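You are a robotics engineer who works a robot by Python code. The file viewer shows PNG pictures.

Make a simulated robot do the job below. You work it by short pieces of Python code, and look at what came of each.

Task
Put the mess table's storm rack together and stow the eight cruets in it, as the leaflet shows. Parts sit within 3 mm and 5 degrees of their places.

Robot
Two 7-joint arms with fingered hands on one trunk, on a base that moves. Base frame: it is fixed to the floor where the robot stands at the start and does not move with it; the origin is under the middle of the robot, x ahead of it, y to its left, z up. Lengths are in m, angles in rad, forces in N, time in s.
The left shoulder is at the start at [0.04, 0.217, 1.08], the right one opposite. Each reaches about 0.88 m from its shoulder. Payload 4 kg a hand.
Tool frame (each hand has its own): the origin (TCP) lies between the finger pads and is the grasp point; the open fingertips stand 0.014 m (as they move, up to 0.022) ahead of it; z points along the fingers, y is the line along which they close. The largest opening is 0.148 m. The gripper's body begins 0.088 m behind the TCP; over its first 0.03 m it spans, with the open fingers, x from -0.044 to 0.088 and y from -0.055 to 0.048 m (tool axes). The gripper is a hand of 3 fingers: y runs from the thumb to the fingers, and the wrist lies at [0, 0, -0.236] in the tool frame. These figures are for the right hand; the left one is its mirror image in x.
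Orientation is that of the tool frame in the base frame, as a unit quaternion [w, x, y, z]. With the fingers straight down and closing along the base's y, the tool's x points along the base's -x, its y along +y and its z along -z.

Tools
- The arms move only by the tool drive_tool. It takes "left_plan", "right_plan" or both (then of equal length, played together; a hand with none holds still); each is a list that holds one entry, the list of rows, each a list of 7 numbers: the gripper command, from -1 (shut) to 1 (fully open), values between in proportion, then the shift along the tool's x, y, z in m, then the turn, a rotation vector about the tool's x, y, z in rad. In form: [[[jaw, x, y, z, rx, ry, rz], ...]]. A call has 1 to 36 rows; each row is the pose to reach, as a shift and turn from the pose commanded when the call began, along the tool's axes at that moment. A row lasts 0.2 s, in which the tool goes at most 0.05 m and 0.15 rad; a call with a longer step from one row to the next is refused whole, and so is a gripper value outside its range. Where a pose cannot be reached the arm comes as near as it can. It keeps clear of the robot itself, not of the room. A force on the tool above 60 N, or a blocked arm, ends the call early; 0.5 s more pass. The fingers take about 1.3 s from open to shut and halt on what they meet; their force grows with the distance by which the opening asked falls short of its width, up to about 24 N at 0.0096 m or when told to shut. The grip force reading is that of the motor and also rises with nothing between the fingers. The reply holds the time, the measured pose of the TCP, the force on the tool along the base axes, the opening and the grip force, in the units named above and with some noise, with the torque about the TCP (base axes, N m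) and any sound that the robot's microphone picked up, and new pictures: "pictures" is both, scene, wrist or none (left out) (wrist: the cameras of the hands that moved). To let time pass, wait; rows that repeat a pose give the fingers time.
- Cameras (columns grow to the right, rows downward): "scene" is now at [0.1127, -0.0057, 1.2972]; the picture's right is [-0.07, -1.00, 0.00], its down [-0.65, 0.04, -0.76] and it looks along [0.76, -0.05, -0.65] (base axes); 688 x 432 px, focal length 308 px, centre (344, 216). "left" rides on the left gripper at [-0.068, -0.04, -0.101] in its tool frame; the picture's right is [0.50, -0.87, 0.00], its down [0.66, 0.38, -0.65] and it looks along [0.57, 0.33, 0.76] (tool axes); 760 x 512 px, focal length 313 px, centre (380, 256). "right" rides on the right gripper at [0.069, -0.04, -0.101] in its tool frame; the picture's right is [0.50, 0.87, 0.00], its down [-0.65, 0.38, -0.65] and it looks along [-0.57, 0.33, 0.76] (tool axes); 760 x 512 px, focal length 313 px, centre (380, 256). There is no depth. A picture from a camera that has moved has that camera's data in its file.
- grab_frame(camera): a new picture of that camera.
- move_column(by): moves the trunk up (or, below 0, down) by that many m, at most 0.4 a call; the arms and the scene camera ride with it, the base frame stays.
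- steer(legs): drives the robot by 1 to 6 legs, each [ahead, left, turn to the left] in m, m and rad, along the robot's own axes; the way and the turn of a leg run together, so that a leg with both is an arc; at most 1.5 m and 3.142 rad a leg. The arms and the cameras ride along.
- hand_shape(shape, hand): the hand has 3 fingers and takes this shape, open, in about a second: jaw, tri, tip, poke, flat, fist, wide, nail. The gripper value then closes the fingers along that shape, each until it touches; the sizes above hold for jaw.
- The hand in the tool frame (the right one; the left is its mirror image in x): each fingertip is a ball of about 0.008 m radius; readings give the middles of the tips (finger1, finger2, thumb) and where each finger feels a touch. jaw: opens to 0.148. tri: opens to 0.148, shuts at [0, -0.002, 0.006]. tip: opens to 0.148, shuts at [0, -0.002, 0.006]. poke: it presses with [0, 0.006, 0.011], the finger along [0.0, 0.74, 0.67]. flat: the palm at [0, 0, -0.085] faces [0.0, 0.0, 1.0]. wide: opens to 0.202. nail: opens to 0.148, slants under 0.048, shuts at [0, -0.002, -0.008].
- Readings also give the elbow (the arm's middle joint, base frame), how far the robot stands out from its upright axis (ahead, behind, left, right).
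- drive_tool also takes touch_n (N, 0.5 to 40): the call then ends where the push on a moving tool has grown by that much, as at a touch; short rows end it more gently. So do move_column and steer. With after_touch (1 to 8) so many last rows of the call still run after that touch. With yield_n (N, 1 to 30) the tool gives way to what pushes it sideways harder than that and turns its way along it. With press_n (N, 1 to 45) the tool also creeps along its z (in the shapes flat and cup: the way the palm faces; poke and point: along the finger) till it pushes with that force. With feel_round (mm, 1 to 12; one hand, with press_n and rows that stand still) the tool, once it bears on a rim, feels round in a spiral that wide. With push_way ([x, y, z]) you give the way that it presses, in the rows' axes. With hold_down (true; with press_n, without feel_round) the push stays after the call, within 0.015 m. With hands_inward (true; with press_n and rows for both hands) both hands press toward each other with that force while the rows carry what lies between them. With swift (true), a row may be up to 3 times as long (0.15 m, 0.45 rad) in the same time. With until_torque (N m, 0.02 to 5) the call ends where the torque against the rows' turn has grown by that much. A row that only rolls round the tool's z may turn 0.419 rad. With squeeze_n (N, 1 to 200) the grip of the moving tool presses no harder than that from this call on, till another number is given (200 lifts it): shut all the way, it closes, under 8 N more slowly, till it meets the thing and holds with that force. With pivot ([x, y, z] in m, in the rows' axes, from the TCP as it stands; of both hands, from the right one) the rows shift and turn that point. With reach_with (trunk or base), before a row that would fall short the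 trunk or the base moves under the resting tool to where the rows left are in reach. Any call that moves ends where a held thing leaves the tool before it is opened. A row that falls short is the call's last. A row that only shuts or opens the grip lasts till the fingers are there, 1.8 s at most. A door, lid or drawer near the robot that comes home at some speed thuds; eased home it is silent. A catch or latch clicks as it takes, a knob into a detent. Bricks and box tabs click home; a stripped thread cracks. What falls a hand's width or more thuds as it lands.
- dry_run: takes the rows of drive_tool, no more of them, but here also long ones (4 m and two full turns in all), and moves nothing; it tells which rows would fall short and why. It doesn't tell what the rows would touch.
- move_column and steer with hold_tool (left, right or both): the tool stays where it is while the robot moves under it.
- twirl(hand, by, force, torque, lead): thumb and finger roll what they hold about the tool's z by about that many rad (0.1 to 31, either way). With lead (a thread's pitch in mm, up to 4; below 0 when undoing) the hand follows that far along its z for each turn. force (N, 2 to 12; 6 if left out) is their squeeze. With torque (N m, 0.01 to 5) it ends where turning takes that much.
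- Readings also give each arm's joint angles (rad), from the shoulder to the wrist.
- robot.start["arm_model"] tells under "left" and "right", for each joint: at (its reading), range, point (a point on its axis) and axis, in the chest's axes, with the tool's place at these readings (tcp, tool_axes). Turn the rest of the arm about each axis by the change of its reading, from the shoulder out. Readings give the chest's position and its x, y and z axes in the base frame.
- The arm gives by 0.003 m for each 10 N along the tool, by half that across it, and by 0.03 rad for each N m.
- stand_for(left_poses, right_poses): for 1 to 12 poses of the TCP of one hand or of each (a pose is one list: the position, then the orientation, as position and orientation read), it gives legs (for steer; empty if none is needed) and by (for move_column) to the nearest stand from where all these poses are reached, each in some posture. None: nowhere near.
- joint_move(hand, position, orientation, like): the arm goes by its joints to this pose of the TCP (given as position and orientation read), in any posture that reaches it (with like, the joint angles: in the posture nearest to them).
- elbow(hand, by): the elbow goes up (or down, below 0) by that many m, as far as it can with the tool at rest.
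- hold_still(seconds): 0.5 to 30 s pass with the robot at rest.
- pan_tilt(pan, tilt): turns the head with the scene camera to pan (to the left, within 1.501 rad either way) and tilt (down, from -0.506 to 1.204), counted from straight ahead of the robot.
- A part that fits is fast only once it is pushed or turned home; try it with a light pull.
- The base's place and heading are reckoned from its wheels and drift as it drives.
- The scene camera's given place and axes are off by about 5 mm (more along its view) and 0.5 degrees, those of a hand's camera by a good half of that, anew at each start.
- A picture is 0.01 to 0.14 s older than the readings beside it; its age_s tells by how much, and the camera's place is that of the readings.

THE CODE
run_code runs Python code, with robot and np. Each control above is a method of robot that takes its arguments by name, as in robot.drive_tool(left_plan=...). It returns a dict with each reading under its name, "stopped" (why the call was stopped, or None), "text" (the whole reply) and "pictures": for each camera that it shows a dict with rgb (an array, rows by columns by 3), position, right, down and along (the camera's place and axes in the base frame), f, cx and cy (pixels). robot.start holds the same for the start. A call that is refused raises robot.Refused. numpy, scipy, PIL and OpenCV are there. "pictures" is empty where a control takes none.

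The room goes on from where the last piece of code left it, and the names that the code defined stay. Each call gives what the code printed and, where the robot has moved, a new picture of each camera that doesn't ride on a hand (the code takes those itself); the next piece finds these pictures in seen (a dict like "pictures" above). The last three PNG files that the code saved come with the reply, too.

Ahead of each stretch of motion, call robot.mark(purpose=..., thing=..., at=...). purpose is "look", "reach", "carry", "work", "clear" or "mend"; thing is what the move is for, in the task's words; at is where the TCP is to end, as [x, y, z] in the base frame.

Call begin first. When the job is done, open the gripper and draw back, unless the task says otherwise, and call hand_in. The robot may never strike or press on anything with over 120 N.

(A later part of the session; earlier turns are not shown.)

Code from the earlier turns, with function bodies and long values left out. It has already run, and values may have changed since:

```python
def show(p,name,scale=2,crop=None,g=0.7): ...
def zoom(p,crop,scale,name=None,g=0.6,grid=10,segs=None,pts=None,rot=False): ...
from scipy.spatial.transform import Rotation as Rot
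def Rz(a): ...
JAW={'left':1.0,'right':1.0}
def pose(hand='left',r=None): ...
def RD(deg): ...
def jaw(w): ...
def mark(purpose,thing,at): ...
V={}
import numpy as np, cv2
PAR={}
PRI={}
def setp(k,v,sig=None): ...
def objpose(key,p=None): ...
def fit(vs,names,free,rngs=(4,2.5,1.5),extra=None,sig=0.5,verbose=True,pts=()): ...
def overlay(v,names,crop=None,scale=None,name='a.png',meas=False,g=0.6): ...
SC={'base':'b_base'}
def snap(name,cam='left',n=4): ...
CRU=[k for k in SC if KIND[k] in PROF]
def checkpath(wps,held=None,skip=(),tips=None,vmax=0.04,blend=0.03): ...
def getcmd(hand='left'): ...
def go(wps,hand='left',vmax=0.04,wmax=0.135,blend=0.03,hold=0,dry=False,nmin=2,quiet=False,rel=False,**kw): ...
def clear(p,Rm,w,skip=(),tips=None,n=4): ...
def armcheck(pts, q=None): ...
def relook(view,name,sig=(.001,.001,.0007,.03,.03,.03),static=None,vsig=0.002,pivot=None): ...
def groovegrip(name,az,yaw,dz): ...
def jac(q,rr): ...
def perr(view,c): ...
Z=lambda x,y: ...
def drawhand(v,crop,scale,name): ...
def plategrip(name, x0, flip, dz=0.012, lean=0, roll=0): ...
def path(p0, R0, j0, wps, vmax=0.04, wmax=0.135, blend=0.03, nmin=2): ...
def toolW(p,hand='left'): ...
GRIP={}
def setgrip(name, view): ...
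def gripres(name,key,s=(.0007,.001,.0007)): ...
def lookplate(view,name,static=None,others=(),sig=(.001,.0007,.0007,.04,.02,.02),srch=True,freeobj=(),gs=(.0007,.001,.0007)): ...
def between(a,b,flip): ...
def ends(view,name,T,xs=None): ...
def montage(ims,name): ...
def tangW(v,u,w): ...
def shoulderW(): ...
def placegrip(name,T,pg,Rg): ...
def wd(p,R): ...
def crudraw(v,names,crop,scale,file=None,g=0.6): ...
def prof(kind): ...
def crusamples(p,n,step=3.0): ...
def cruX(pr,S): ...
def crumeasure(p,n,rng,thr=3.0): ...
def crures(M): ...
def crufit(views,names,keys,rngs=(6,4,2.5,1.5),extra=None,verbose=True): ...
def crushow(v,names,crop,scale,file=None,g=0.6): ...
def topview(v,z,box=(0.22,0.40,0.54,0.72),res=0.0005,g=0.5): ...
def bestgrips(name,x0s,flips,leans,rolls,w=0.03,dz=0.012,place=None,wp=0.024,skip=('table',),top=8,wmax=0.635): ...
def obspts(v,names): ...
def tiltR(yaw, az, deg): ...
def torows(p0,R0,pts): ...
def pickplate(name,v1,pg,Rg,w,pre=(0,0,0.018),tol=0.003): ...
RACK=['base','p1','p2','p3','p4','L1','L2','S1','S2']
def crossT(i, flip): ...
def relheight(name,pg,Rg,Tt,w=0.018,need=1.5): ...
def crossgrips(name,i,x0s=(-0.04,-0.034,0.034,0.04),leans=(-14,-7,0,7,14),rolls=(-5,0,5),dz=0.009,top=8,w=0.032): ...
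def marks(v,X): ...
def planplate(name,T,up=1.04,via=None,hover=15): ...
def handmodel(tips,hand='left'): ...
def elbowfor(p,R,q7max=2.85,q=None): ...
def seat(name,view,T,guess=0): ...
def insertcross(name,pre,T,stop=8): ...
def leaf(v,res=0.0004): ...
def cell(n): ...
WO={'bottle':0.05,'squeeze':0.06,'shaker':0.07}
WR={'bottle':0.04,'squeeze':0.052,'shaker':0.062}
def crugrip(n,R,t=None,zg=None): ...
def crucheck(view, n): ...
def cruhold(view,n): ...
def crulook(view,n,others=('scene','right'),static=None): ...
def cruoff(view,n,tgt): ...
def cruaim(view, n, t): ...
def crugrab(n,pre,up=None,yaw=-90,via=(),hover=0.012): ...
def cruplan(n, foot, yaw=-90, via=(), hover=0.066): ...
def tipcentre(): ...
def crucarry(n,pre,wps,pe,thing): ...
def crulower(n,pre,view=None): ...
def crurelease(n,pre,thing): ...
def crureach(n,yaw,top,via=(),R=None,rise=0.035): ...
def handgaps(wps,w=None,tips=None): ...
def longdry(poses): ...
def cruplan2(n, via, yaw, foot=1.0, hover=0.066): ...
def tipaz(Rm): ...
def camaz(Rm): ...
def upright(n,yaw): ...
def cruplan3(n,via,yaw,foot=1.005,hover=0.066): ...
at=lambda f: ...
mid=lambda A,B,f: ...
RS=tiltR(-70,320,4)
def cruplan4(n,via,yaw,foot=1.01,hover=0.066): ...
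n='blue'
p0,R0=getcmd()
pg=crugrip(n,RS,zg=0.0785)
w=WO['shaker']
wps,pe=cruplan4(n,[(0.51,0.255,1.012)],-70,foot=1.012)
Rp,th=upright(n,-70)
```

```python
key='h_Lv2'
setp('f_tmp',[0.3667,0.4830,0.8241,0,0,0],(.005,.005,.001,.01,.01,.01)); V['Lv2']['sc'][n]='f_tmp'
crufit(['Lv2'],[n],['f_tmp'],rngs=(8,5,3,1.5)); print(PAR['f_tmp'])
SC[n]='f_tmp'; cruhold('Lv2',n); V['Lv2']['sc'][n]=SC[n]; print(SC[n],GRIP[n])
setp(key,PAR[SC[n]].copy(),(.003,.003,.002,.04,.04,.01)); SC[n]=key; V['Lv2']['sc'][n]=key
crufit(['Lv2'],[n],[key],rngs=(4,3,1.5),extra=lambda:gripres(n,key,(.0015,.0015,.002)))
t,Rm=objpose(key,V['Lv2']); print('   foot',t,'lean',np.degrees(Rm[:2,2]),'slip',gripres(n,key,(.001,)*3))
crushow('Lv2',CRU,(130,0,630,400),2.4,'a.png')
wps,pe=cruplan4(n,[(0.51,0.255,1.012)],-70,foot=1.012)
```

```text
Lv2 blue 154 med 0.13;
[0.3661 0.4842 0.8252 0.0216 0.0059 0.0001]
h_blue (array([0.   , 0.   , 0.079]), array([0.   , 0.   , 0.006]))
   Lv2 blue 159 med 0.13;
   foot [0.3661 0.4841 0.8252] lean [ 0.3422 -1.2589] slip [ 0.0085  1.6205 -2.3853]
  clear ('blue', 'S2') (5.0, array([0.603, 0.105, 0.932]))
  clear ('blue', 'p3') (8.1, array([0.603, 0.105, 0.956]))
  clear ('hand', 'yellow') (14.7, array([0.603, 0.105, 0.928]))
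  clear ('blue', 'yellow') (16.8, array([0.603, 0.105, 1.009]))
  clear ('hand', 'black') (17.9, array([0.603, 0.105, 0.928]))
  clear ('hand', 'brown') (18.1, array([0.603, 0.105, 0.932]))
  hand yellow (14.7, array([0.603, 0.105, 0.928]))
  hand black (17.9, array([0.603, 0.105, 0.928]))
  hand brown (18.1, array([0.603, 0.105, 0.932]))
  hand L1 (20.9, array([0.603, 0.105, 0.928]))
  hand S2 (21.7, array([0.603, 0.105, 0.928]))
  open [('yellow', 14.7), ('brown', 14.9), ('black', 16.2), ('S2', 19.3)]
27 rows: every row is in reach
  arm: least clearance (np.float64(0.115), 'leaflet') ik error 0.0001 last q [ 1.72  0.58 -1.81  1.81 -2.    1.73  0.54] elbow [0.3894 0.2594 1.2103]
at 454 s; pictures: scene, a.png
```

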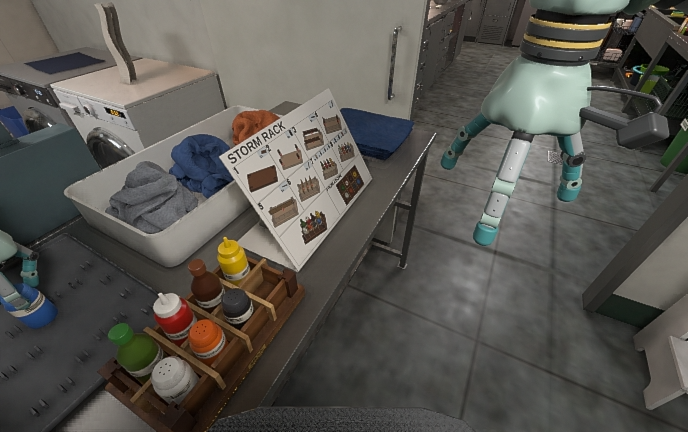

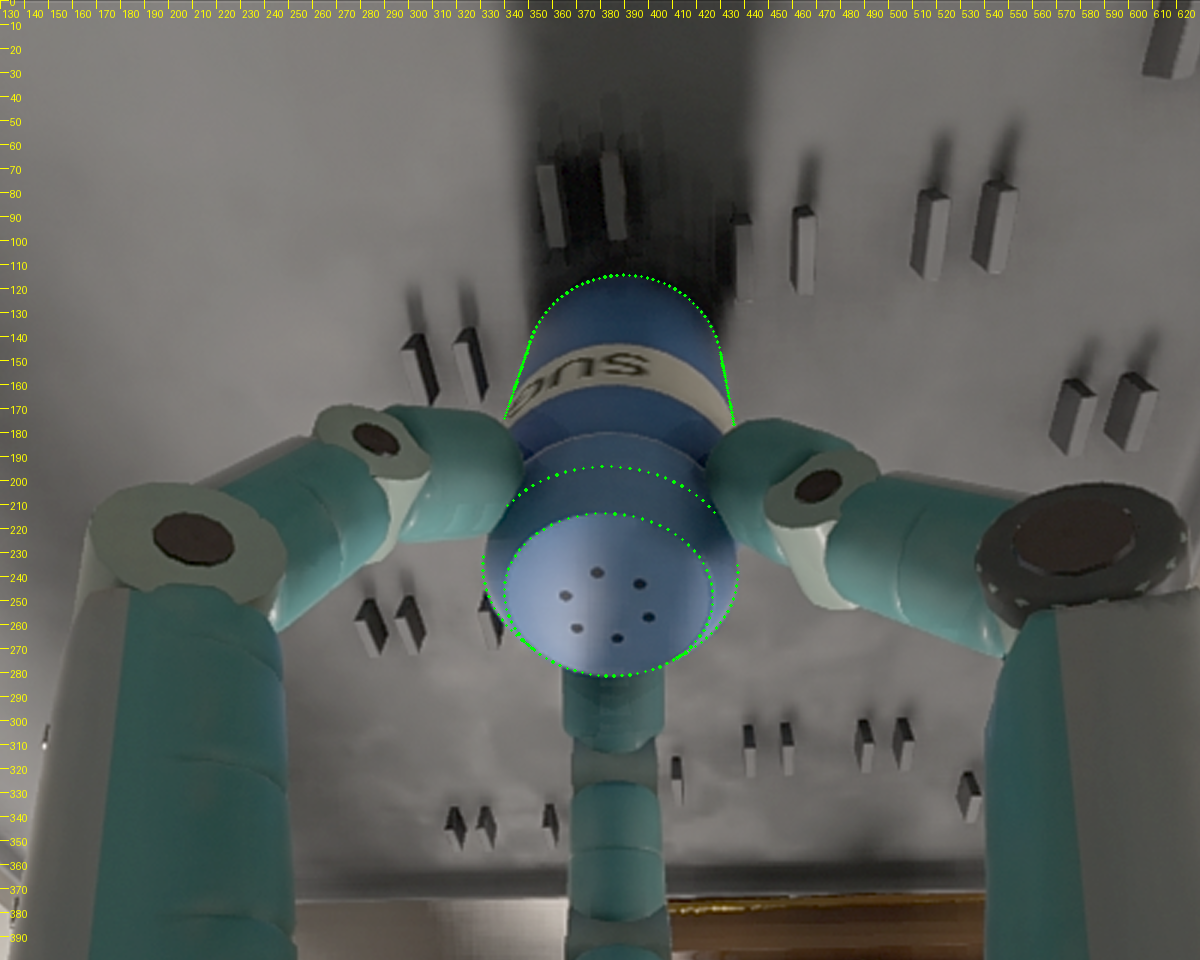

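```python
crucarry(n,'Lv',wps,pe,'sugar shaker')
crushow('Sv3',[n],(80,190,320,432),4,'b.png')
```

```text
t=460.2 stop=None p=[0.6028 0.1051 0.995 ] yaw=-70.12 z-axis=[-0.0491  0.0204 -0.9986] F=[0.5, 0.5, -1.6] w=0.0387 gf=23.9 q=[1.829, 0.593, -1.733, 1.808, -1.96, 1.887, 0.457] elbow=[0.385  0.2574 1.246 ]
   > left_touch: [[-0.0191, 0.0125, 0.0056], [0.019, 0.0126, 0.0052], [0.0004, -0.0194, 0.0051]]
   > left joints allow a turn about the tool's z of: [3.491, -3.142]
   tips [[-0.0232, 0.0151, 0.0054], [0.0216, 0.0146, 0.0048], [-0.0001, -0.0234, 0.0048]]
   Lv3 blue 189 med 0.18;   Sv3 blue 43 med 0.21;   Rv3 blue 13 med 0.48;
   held [ 0.0029  0.0022 -0.0818  0.0568 -0.0392  1.2214] v [-0.2  0.5 -0.1 -1.6 -0.4  1.6] slip [ 0.7 -0.  -3. ]
   foot off, mm [0.3 0.2 1.2] lean deg [-1.08 -0.03]
   lag [ 0.4075  0.2909 -0.6502]
at 460 s; pictures: scene, a.png, b.png
```

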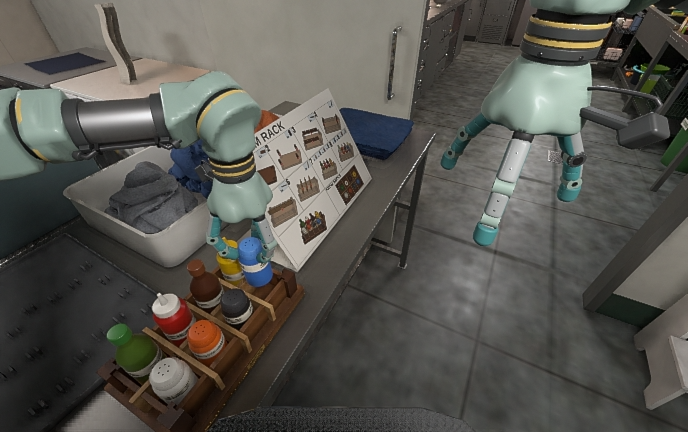

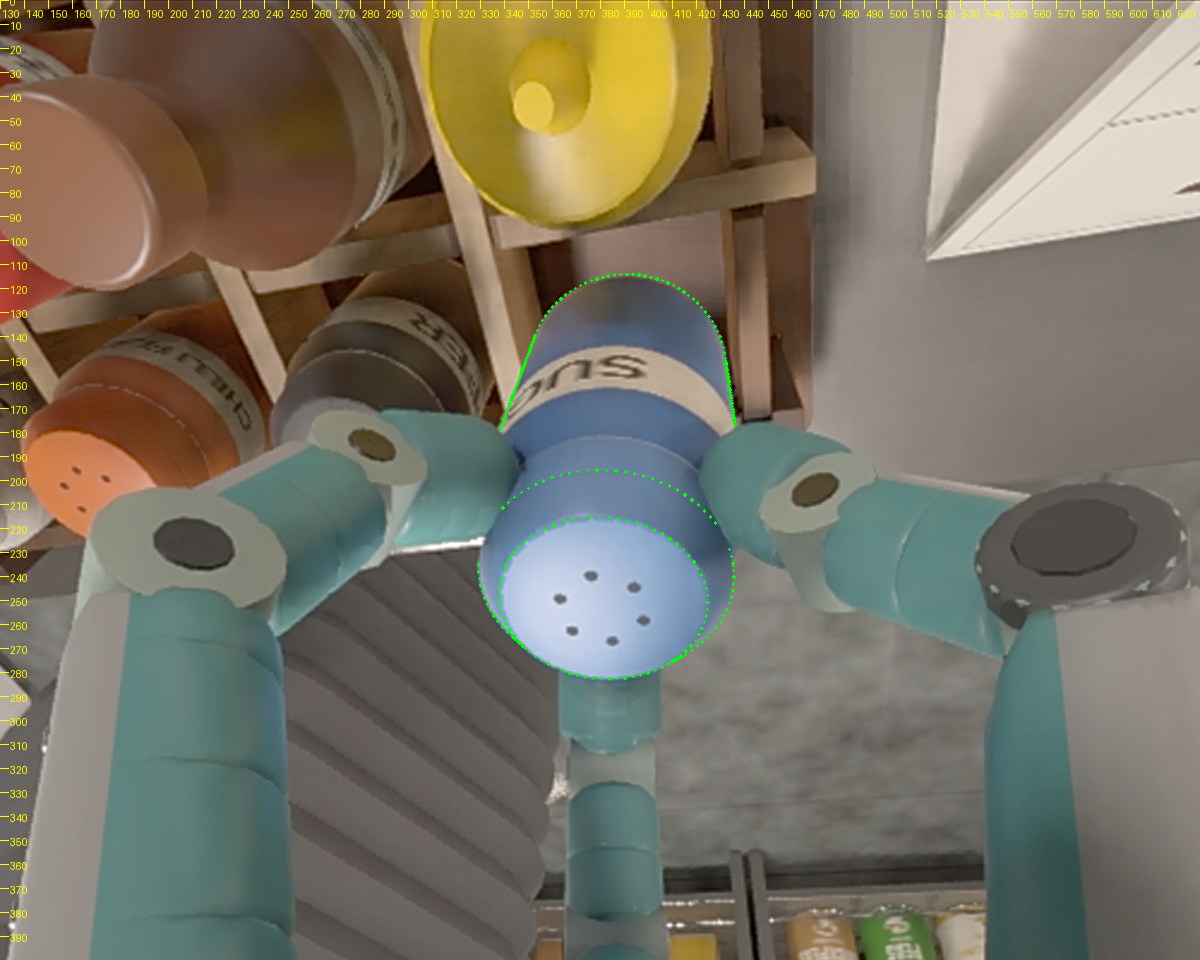

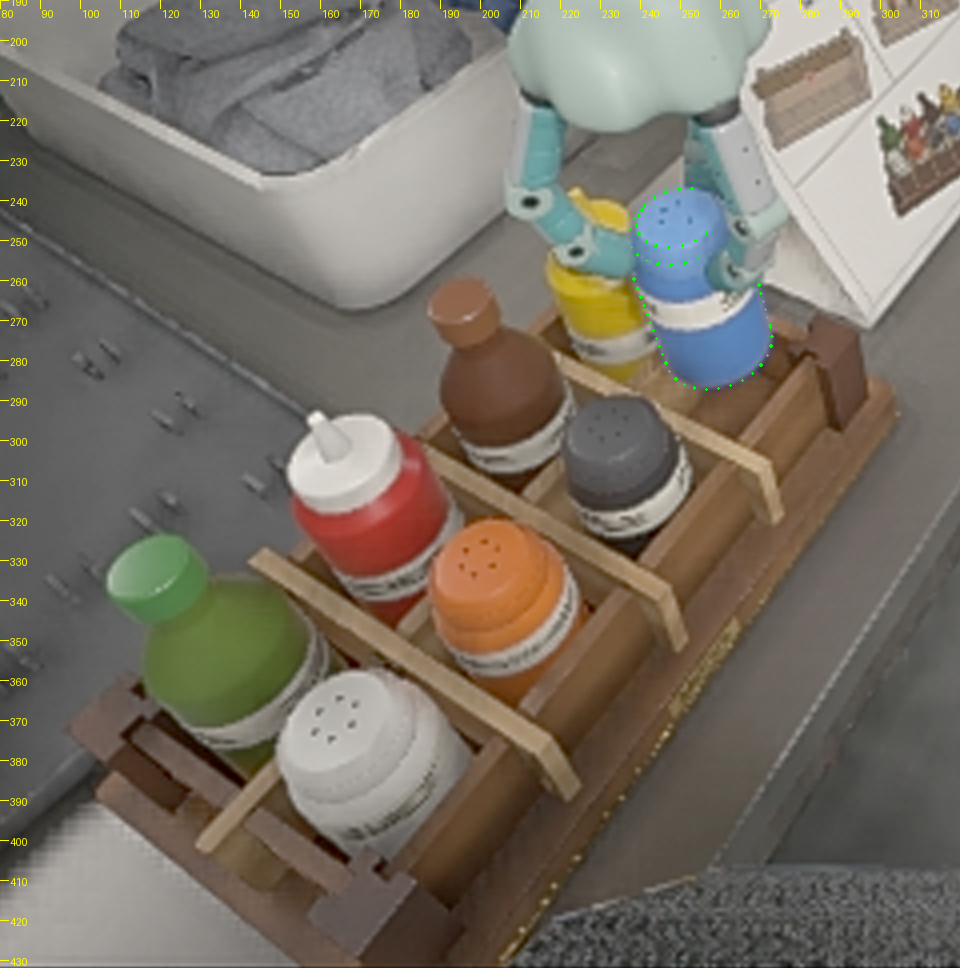

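```python
e=crulower(n,'Lv'); crushow('Sv4',[n],(80,190,320,432),4,'b.png')
```

```text
t=464.2 stop=stopped in row 17 (left hand): the force on the tool changed by as much as was asked; the commanded pose now lies on the row's line, as far along as the tool got p=[0.6043 0.1041 0.9286] yaw=-70.14 z-axis=[-0.0672  0.0154 -0.9976] F=[-0.1, -0.2, -1.0] w=0.0383 gf=24.3 q=[1.7, 0.585, -1.766, 1.806, -2.026, 1.792, 0.513] elbow=[0.3896 0.2582 1.2026]
   > left_touch: [[-0.0187, 0.0135, 0.005], [0.0178, 0.0137, 0.0051], [-0.0002, -0.0185, 0.0052]]
   > left joints allow a turn about the tool's z of: [3.491, -2.967]
   > stopped in row 17 (left hand): the force on the tool changed by as much as was asked; the commanded pose now lies on the row's line, as far along as the tool got
   Lv4 blue 145 med 0.19;   Sv4 blue 25 med 0.29;   Rv4 blue 21 med 0.40;
   held [ 0.0029  0.0019 -0.0819  0.0557 -0.0402  1.2212] v [-0.9  1.  -1.  -0.7  1.5  0.4] slip [ 0.6  0.2 -2.9]
   foot off, mm [-1.  -0.7 -0.1] lean deg [0.16 0.21]
at 464 s; pictures: scene, a.png, b.png
```

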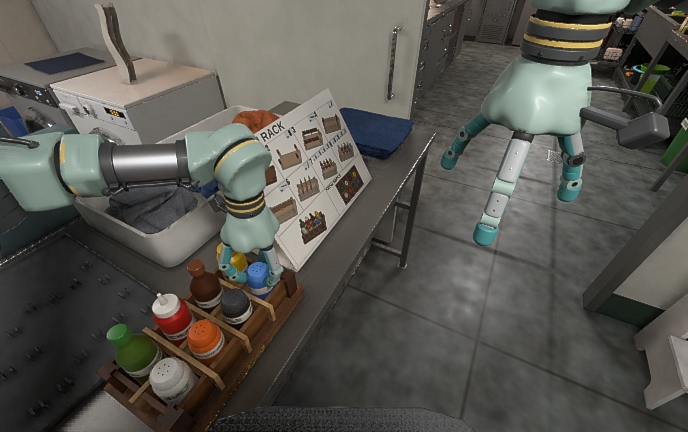

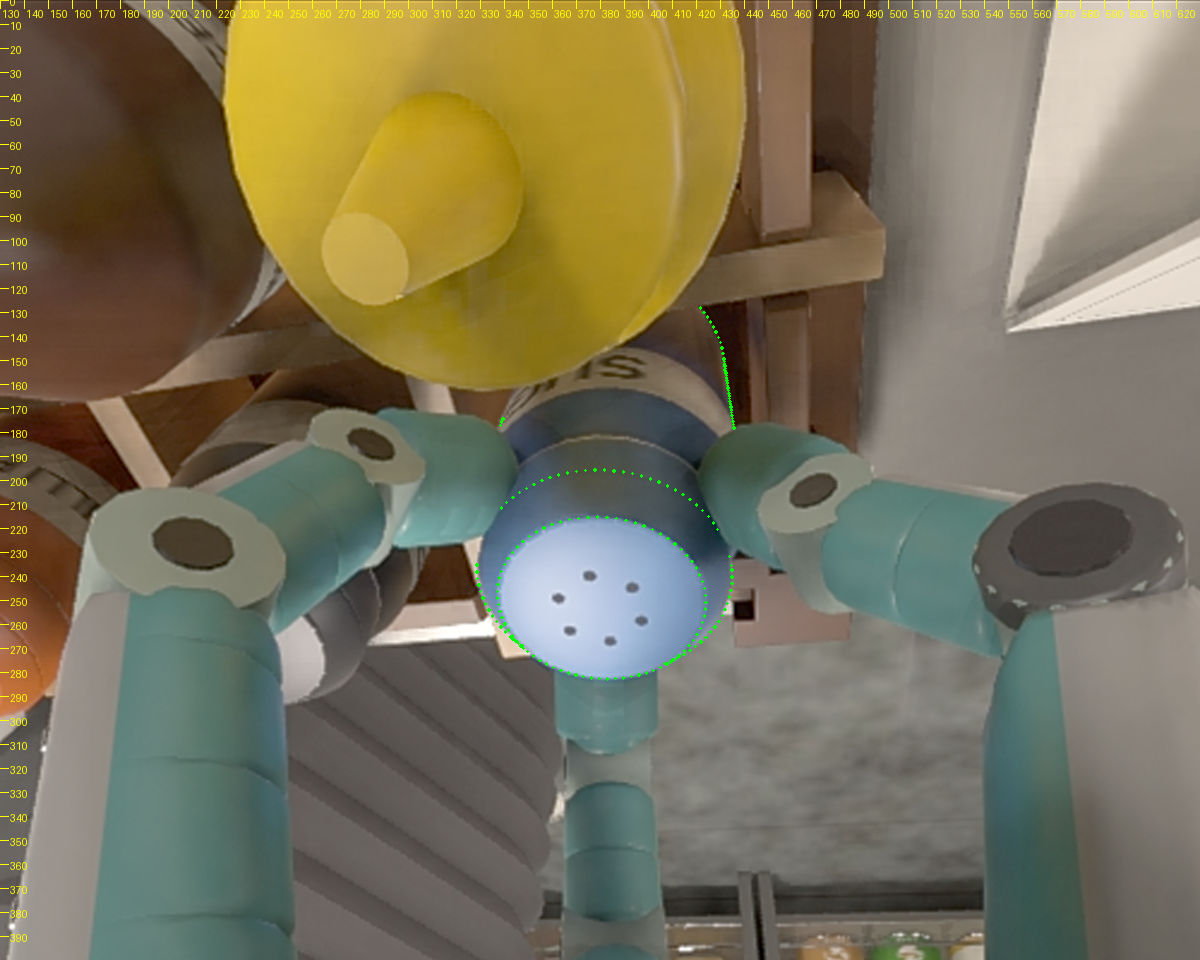

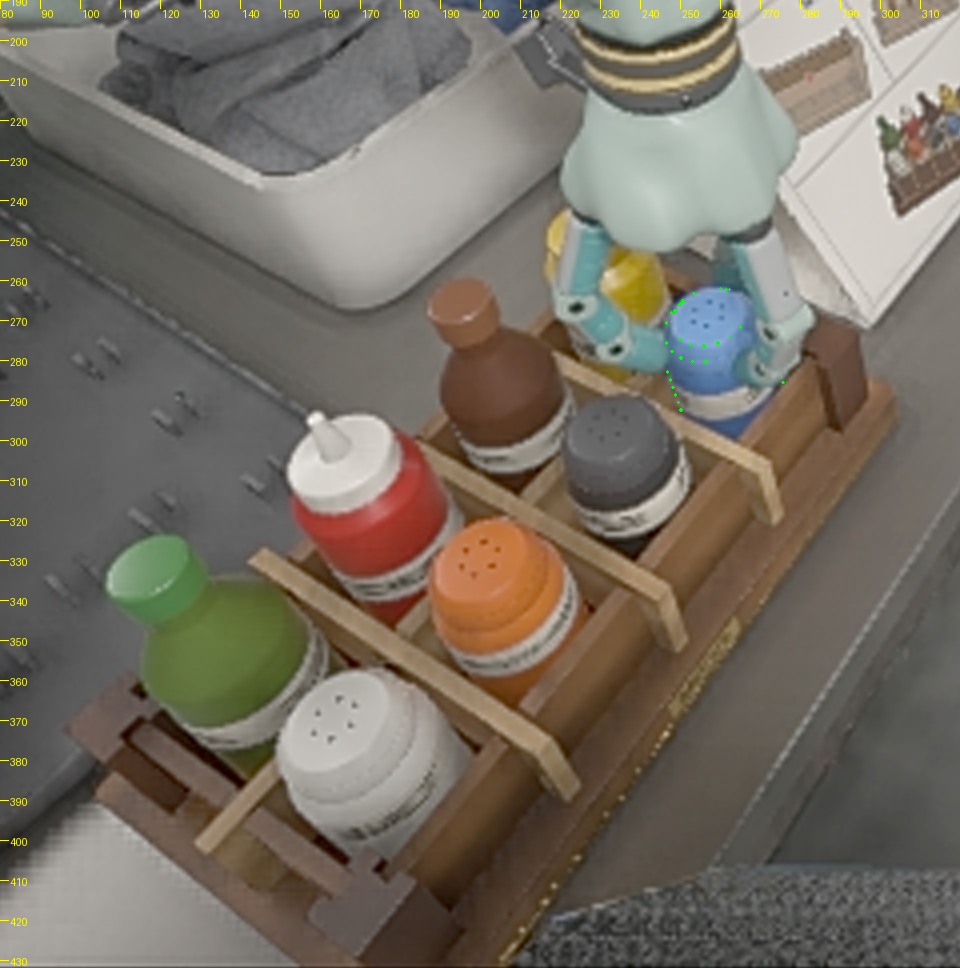

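```python
WR['shaker']=0.058
crurelease(n,'Lv','sugar shaker')
crushow('Lv5',CRU,(130,0,630,400),2.4,'a.png')
p0,R0=getcmd(); pend=np.array([0.52,0.19,1.14])
wps=[(p0+[-0.0005,0,0.025],R0,JAW['left'],0.012),(np.array([p0[0],p0[1],1.035]),R0,JAW['left']),(pend,RD(-62),1.0)]
checkpath(wps); armcheck(go(wps,dry=True))
```

```text
t=465.4 stop=None p=[0.6045 0.1061 0.9277] yaw=-70.14 z-axis=[-0.0659  0.0168 -0.9977] F=[-1.0, -0.3, 0.2] w=0.0568 gf=0.1 q=[1.698, 0.588, -1.766, 1.81, -2.028, 1.792, 0.515] elbow=[0.3895 0.2585 1.2032]
   > left_mean force: [0.24, 0.19, -0.11]
   > right_mean force: [0.02, -0.09, 0.15]
   > left joints allow a turn about the tool's z of: [3.491, -2.967]
   tips [[-0.0319, 0.0193, 0.0054], [0.0325, 0.0175, 0.0061], [0.0001, -0.0367, 0.0061]] torque [0.01, 0.01, 0.02]
   Lv5 blue 181 med 0.26;   Sv5 blue 31 med 0.24;   Rv5 blue 16 med 0.40;
   stands off, mm [-1.4  0.   0.2] [0.17 0.26]
  clear ('hand', 'blue') (4.6, array([0.604, 0.106, 0.931]))
  clear ('hand', 'yellow') (13.4, array([0.604, 0.106, 0.931]))
  clear ('hand', 'brown') (15.5, array([0.604, 0.106, 0.931]))
  clear ('hand', 'black') (18.1, array([0.604, 0.106, 0.931]))
  clear ('hand', 'S2') (21.1, array([0.604, 0.106, 0.931]))
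  clear ('hand', 'leaflet') (53.9, array([0.604, 0.106, 0.968]))
10 rows: every row is in reach
  arm: least clearance (np.float64(0.113), 'leaflet') ik error 0.0001 last q [ 2.19  0.86 -1.78  1.78 -1.88  2.17  0.18] elbow [0.2633 0.2822 1.3152]
at 465 s; pictures: scene, a.png
```

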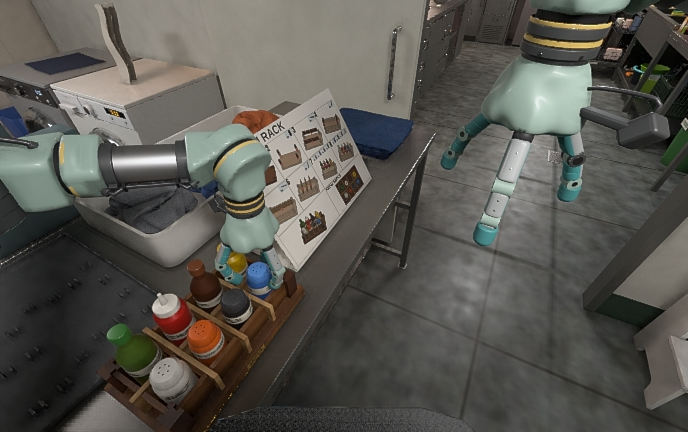

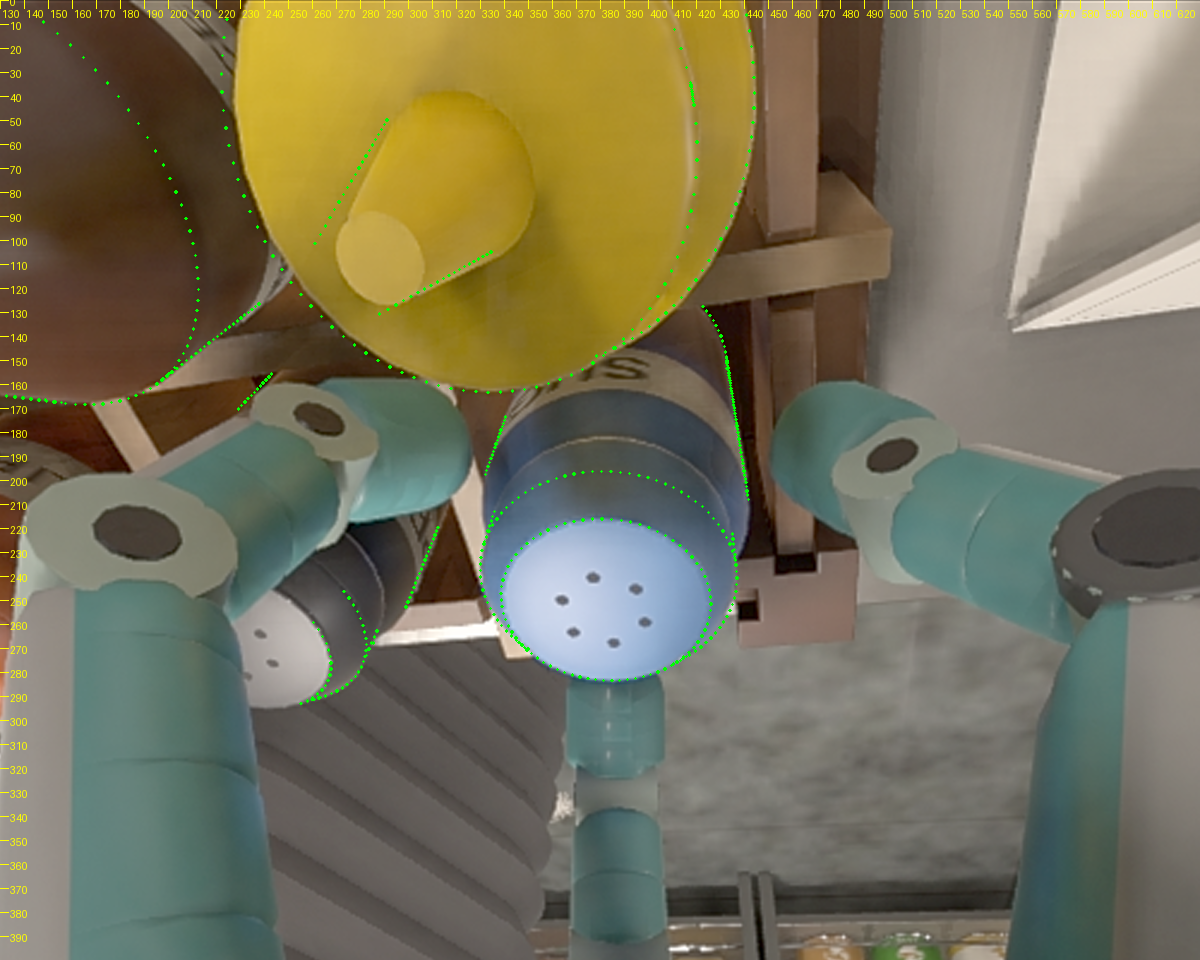

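```python
pend=np.array([0.51,0.19,1.14])
wps=[(p0+[-0.0005,0,0.025],R0,JAW['left'],0.012),(np.array([p0[0],p0[1],1.035]),R0,JAW['left']),(pend,RD(-62),1.0,0.025)]
mark('clear','storm rack',pend); rr=go(wps)
snap('Lw1'); snap('Sw1','scene'); snap('Rw1','right')
show(V['Lw1'],'a.png',2); zoom(V['Sw1'],(80,190,320,432),4,'b.png'); zoom(V['Rw1'],(420,90,760,360),3,'c.png')
```

```text
t=468.6 stop=None p=[0.5107 0.1895 1.1416] yaw=-62.29 z-axis=[-0.0025 -0.0031 -1.    ] F=[-0.3, -0.7, 0.8] w=0.1463 gf=0.0 q=[2.206, 0.881, -1.775, 1.822, -1.876, 2.183, 0.185] elbow=[0.2523 0.2859 1.314 ]
   > left joints allow a turn about the tool's z of: [3.142, -3.142]
at 469 s; pictures: scene, a.png, b.png, c.png
```

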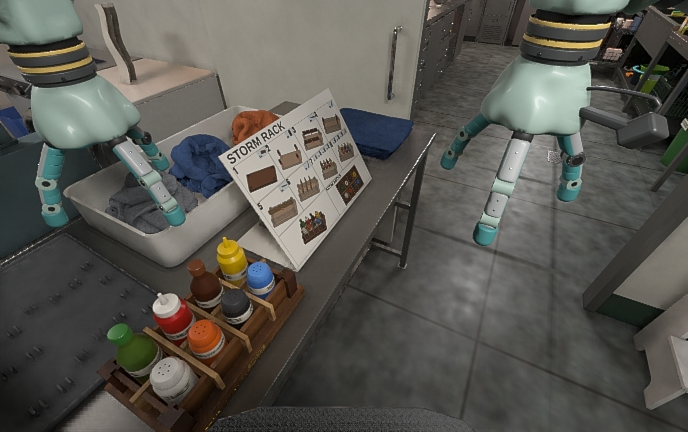

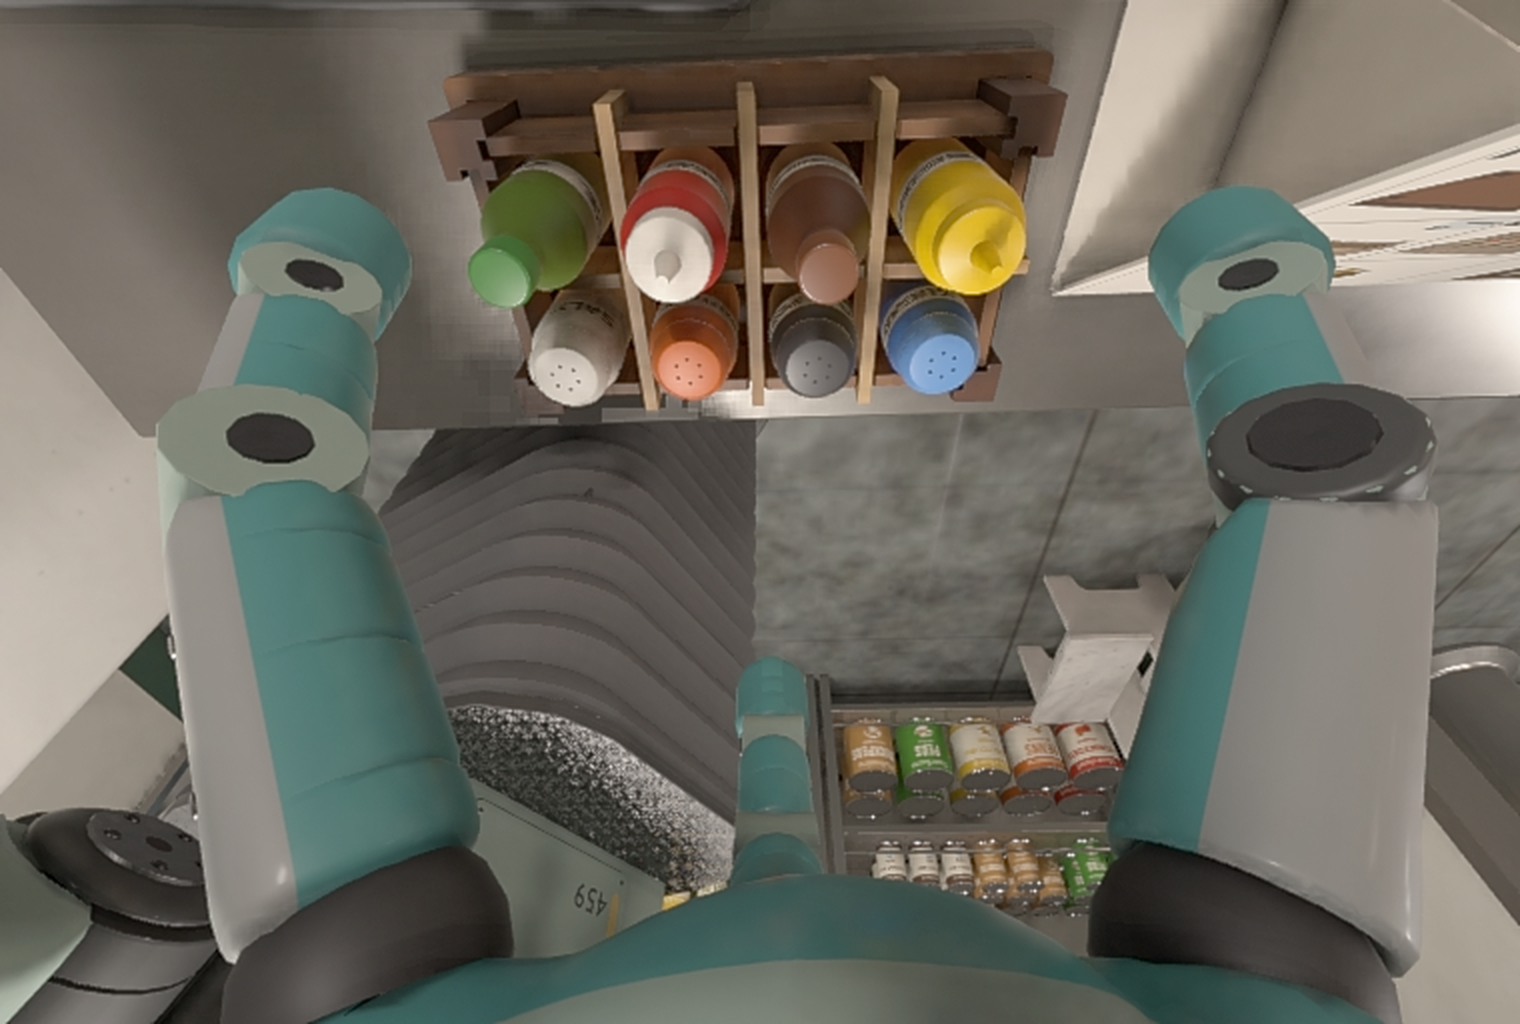

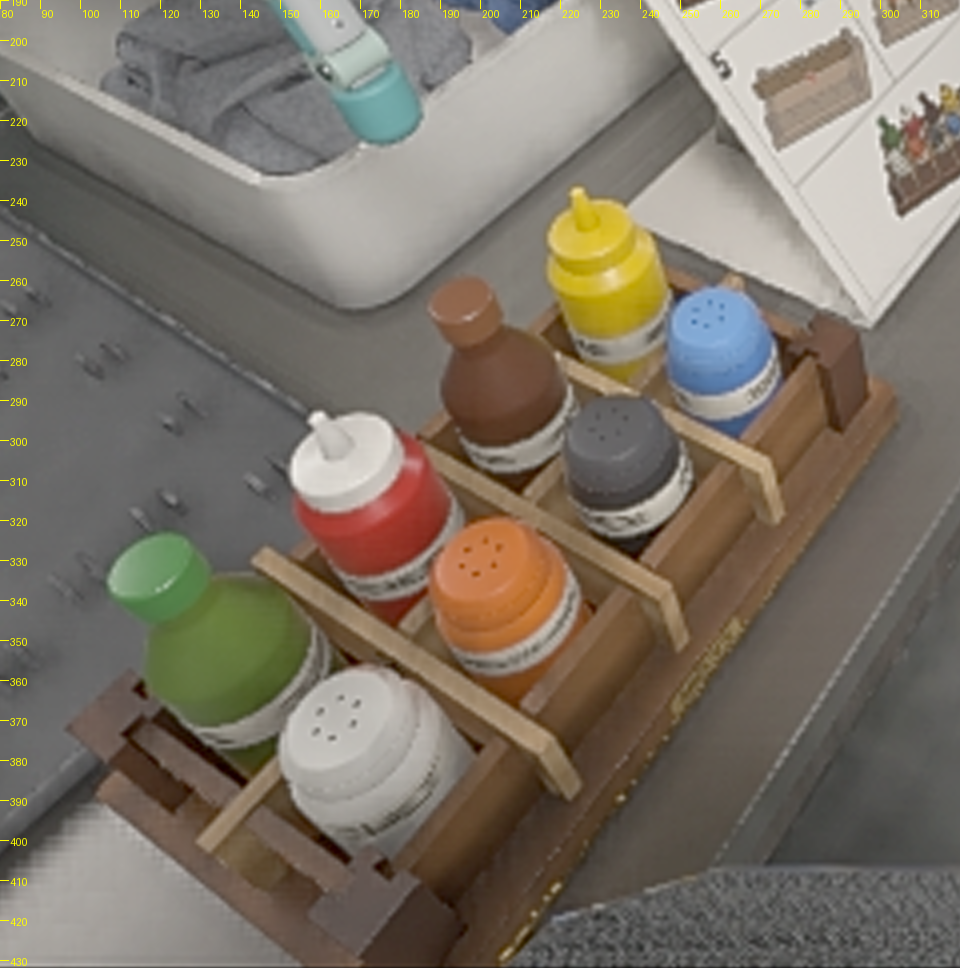

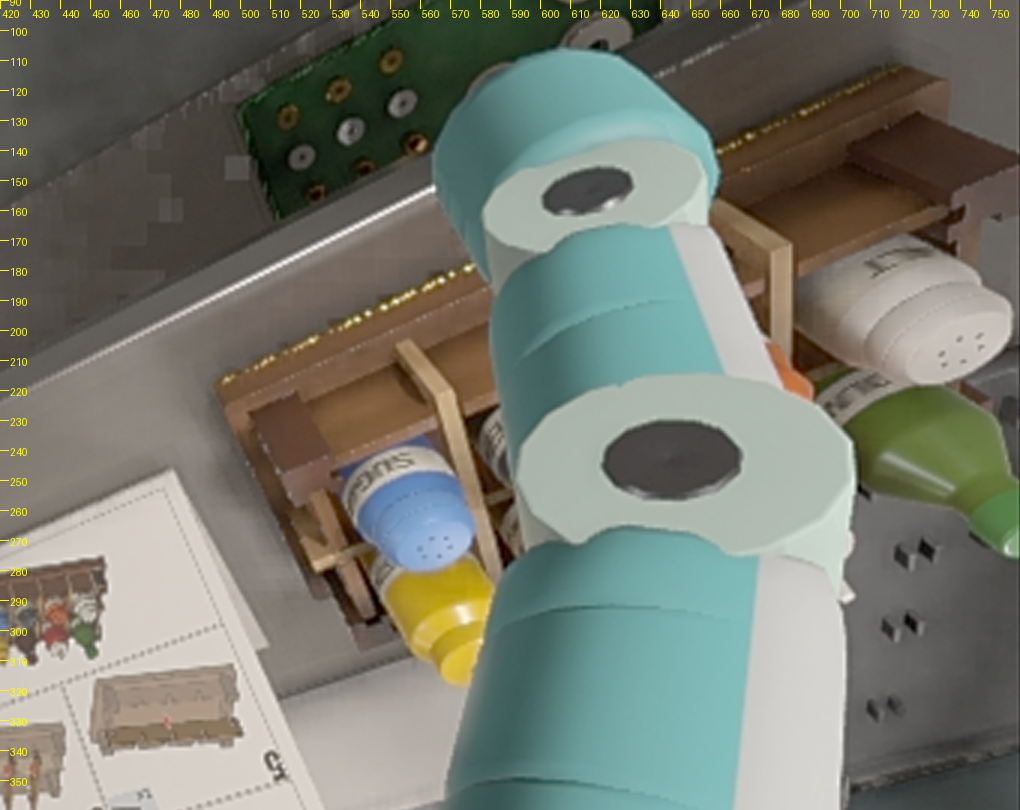

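```python
vs=['Lw1','Sw1','Rw1']
for v in vs: PRI['v_'+v]=(np.zeros(6),np.array([.003]*3+[.003]*3))
fit(vs,RACK,['v_'+v for v in vs],rngs=(5,3,1.5),verbose=False)
keys=[]
for k in CRU:
    key='f_end_'+k; t=objpose(SC[k])[0]; setp(key,[t[0],t[1],0.8458,0,0,0],(.005,.005,.002,.02,.02,.01)); keys.append(key)
    for v in vs: V[v]['sc'][k]=key
crufit(vs,CRU,keys,rngs=(4,2.5,1.5),verbose=False)
for k,key in zip(CRU,keys):
    t,Rm=objpose(key); mid_=t+Rm@np.array([0,0,0.05])-cell(k)-[0,0,0.05]
    print(k,'foot off',np.round((t-cell(k))*1000,1),'middle off',np.round(mid_*1000,1),'lean',np.round(np.degrees(Rm[:2,2]),1))
old={k:PAR[SC[k]].copy() for k in RACK}; pk=[]
for k in RACK:
    if k=='base': continue
    key='f_end_'+k; t,Rm=objpose(SC[k]); setp(key,PAR[SC[k]].copy() if SC[k][0]=='f' else np.r_[t,Rot.from_matrix(Rm).as_rotvec()],(.003,.003,.003,.03,.03,.03)); pk.append(key)
    for v in vs: V[v]['sc'][k]=key
fit(vs,RACK,pk,rngs=(3,1.5),verbose=False)
c0=np.array([0.4996,0.1392,0.8458])
for k in RACK:
    if k=='base': continue
    t,Rm=objpose('f_end_'+k); t0,R0_=objpose(SC[k]); 
    print(k,'in rack',np.round(Rz(0.003)@(t-c0)*1000,1),'lean',np.round(np.degrees(Rm[:2,2]),1),'since placed',np.round((t-t0)*1000,1))
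overlay('Lw1',RACK,(200,10,550,220),4,'a.png'); crushow('Lw1',CRU,(200,10,550,220),4,'b.png')
zoom(V['Rr1'],(430,250,600,400),6,None).rotate(180).save('c.png')
```

```text
red foot off [-0.7 -0.5 -0.2] middle off [-0.5 -0.5 -0.2] lean [0.2 0.1]
yellow foot off [-0.6 -0.9 -0.6] middle off [-0.1 -1.2 -0.6] lean [ 0.7 -0.3]
green foot off [-0.1  1.5  0.3] middle off [-0.1  1.8  0.3] lean [0.  0.3]
brown foot off [-0.2 -1.5 -0.1] middle off [-0.  -1.2 -0.1] lean [0.2 0.3]
white foot off [-0.7 -0.8  0.6] middle off [-0.5 -1.   0.6] lean [ 0.3 -0.3]
orange foot off [-1.2  1.5 -0.1] middle off [-1.   1.1 -0.1] lean [ 0.2 -0.5]
blue foot off [-1.4 -0.2  0.3] middle off [-1.3 -0.3  0.3] lean [ 0.1 -0.2]
black foot off [-5.5 -0.2 -0.1] middle off [-2.3 -1.1 -0.3] lean [ 3.7 -0.9]
p1 in rack [-137.3   67.5  -11.8] lean [0.5 0.1] since placed [-0.  -0.1 -0.1]
p2 in rack [-136.1  -68.3  -11.6] lean [0.  0.1] since placed [ 0.4 -0.2  0.1]
p3 in rack [135.  -68.2 -11.8] lean [ 0.2 -0.1] since placed [-0.4 -0.1  0.2]
p4 in rack [135.9  67.6 -12.3] lean [-0.1  0.3] since placed [ 0.4 -0.3 -0.4]
L1 in rack [  0.  -67.5   0.2] lean [ 0.1 -0.2] since placed [ 0.1  0.2 -0.2]
L2 in rack [ 0.1 68.1 -0.1] lean [ 0.1 -0. ] since placed [-0.1  0.5 -0.3]
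S1 in rack [-135.8    0.1    0.7] lean [-0.   0.3] since placed [0.3 0.  0.4]
S2 in rack [136.3  -0.   -0.7] lean [0.  0.8] since placed [ 0.2 -0.  -0.3]
D in rack [0.3 0.  0.1] lean [0.  0.2] since placed [ 0.2 -0.2  0.1]
cB in rack [67.8  0.3  0.3] lean [0.3 0.1] since placed [-0.  -0.1 -0.2]
cC in rack [-1.1  0.9  0.9] lean [ 2.2 -0. ] since placed [0.2 0.1 0.8]
cA in rack [-68.3  -0.4   0.7] lean [0.7 0.3] since placed [-0.  -0.1  0.1]
at 469 s; pictures: a.png, b.png, c.png
```

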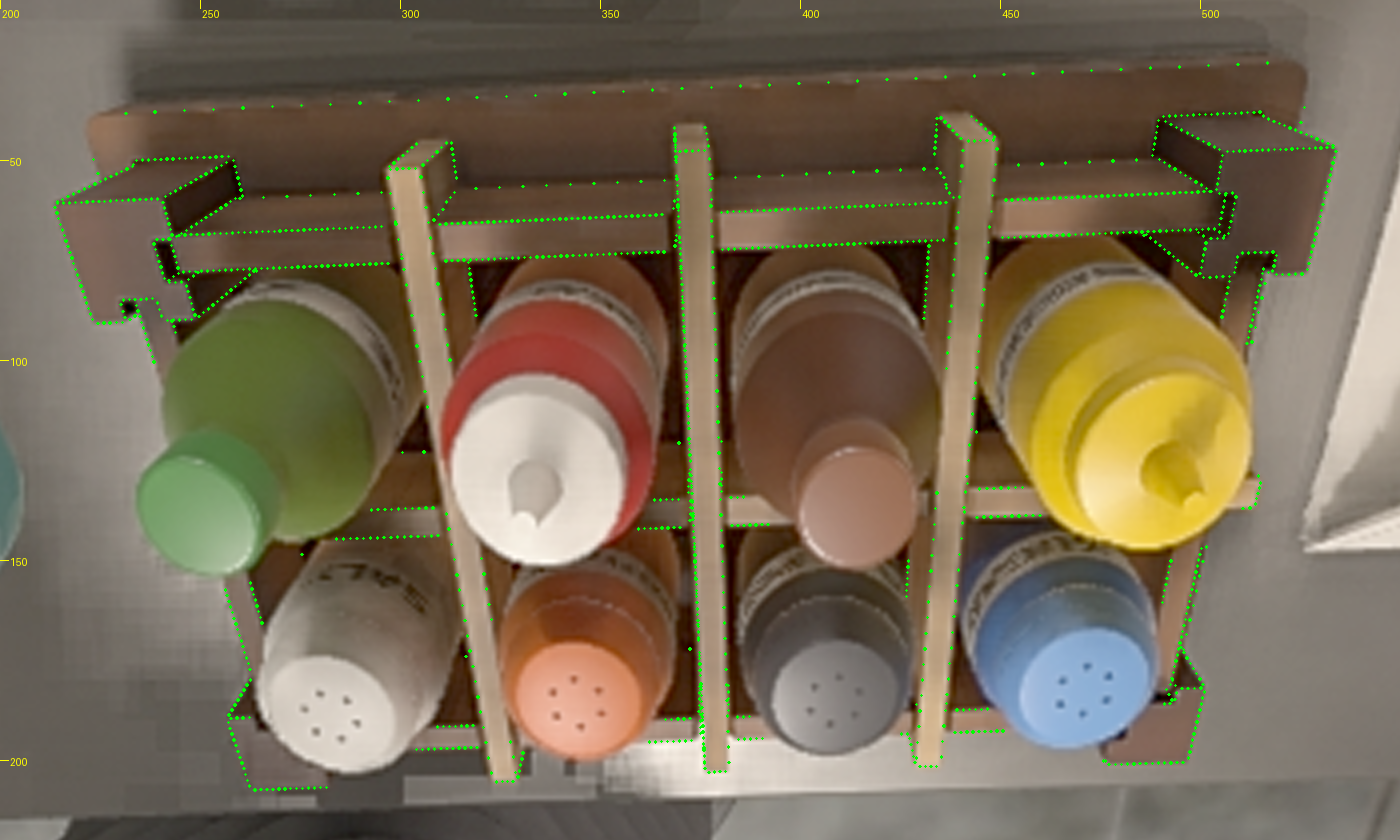

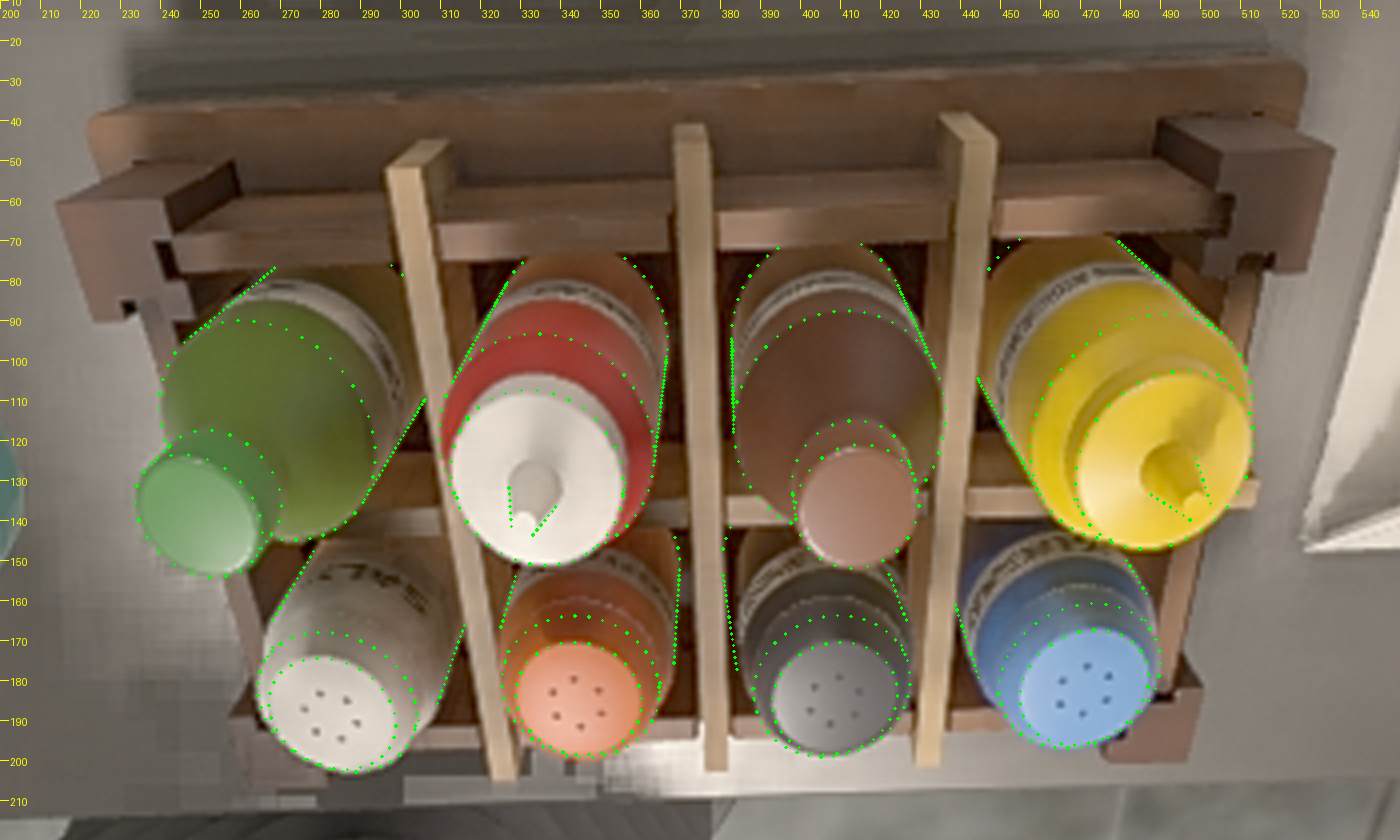

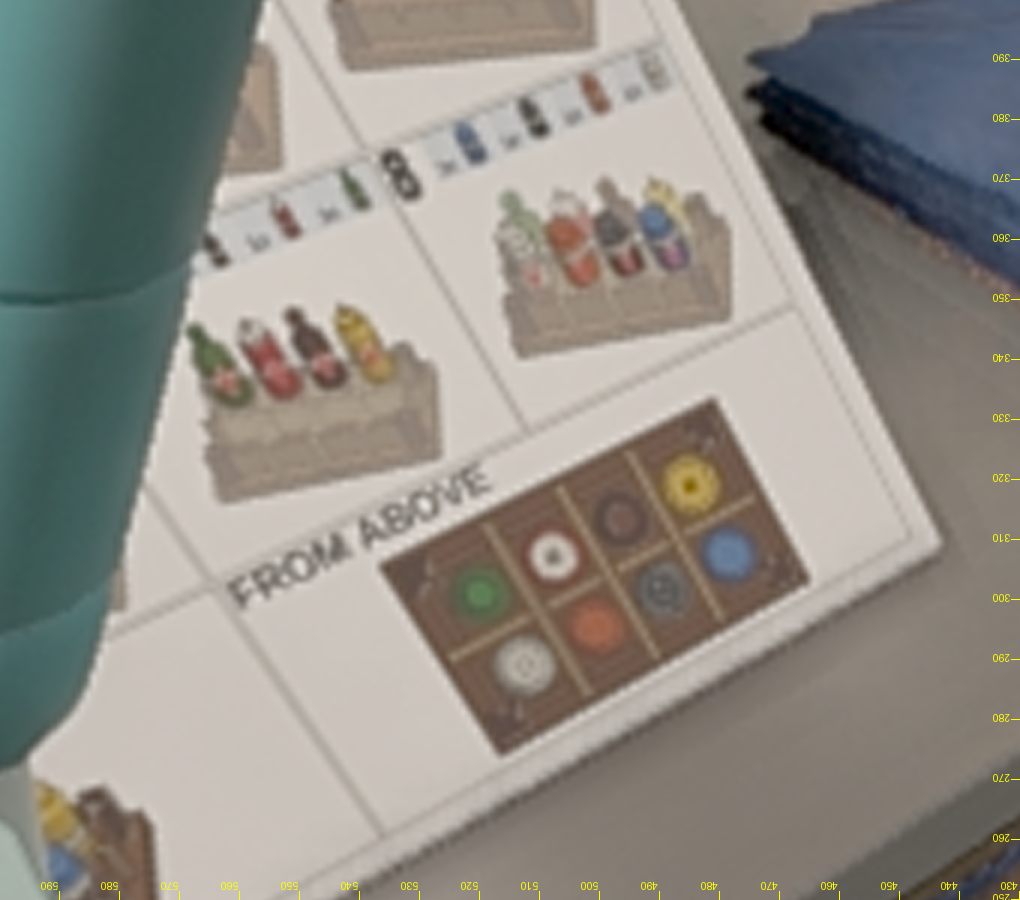

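```python
k='black'; key='f_end_black'
for views in (['Lw1','Sw1'],['Lv3','Sv3','Sv5','Sw1'],['Lw1','Sw1','Lv3','Sv5']):
    setp(key,[*cell(k),0,0,0],(.005,.005,.002,.02,.02,.01))
    for v in views: V[v]['sc'][k]=key
    crufit(views,[k],[key],rngs=(1.5,1.2))
    t,Rm=objpose(key); print(views,'foot off',np.round((t-cell(k))*1000,1),'lid off',np.round((t+Rm@np.array([0,0,0.08])-cell(k)-[0,0,0.08])*1000,1),'lean',np.round(np.degrees(Rm[:2,2]),1))
crushow('Lw1',[k],(360,120,460,215),9,'a.png'); crushow('Sw1',[k],(200,270,280,345),11,'b.png'); crushow('Lv3',[k],(200,80,380,230),5,'c.png')
```

```text
Lw1 black 64 med 0.26;   Sw1 black 44 med 0.27;
['Lw1', 'Sw1'] foot off [-0.8 -0.2 -0.1] lid off [ 0.2 -1.3 -0.1] lean [ 0.7 -0.7]
   Lv3 black 47 med 0.18;   Sv3 black 38 med 0.34;   Sv5 black 40 med 0.31;   Sw1 black 35 med 0.32;
['Lv3', 'Sv3', 'Sv5', 'Sw1'] foot off [ 0.1 -1.4 -0.3] lid off [ 0.4 -0.1 -0.3] lean [0.2 0.9]
   Lw1 black 56 med 0.24;   Sw1 black 42 med 0.37;   Lv3 black 44 med 0.18;   Sv5 black 35 med 0.26;
['Lw1', 'Sw1', 'Lv3', 'Sv5'] foot off [-0.3 -1.3  0.3] lid off [ 0.2 -0.9  0.3] lean [0.3 0.3]
at 469 s; pictures: a.png, b.png, c.png
```

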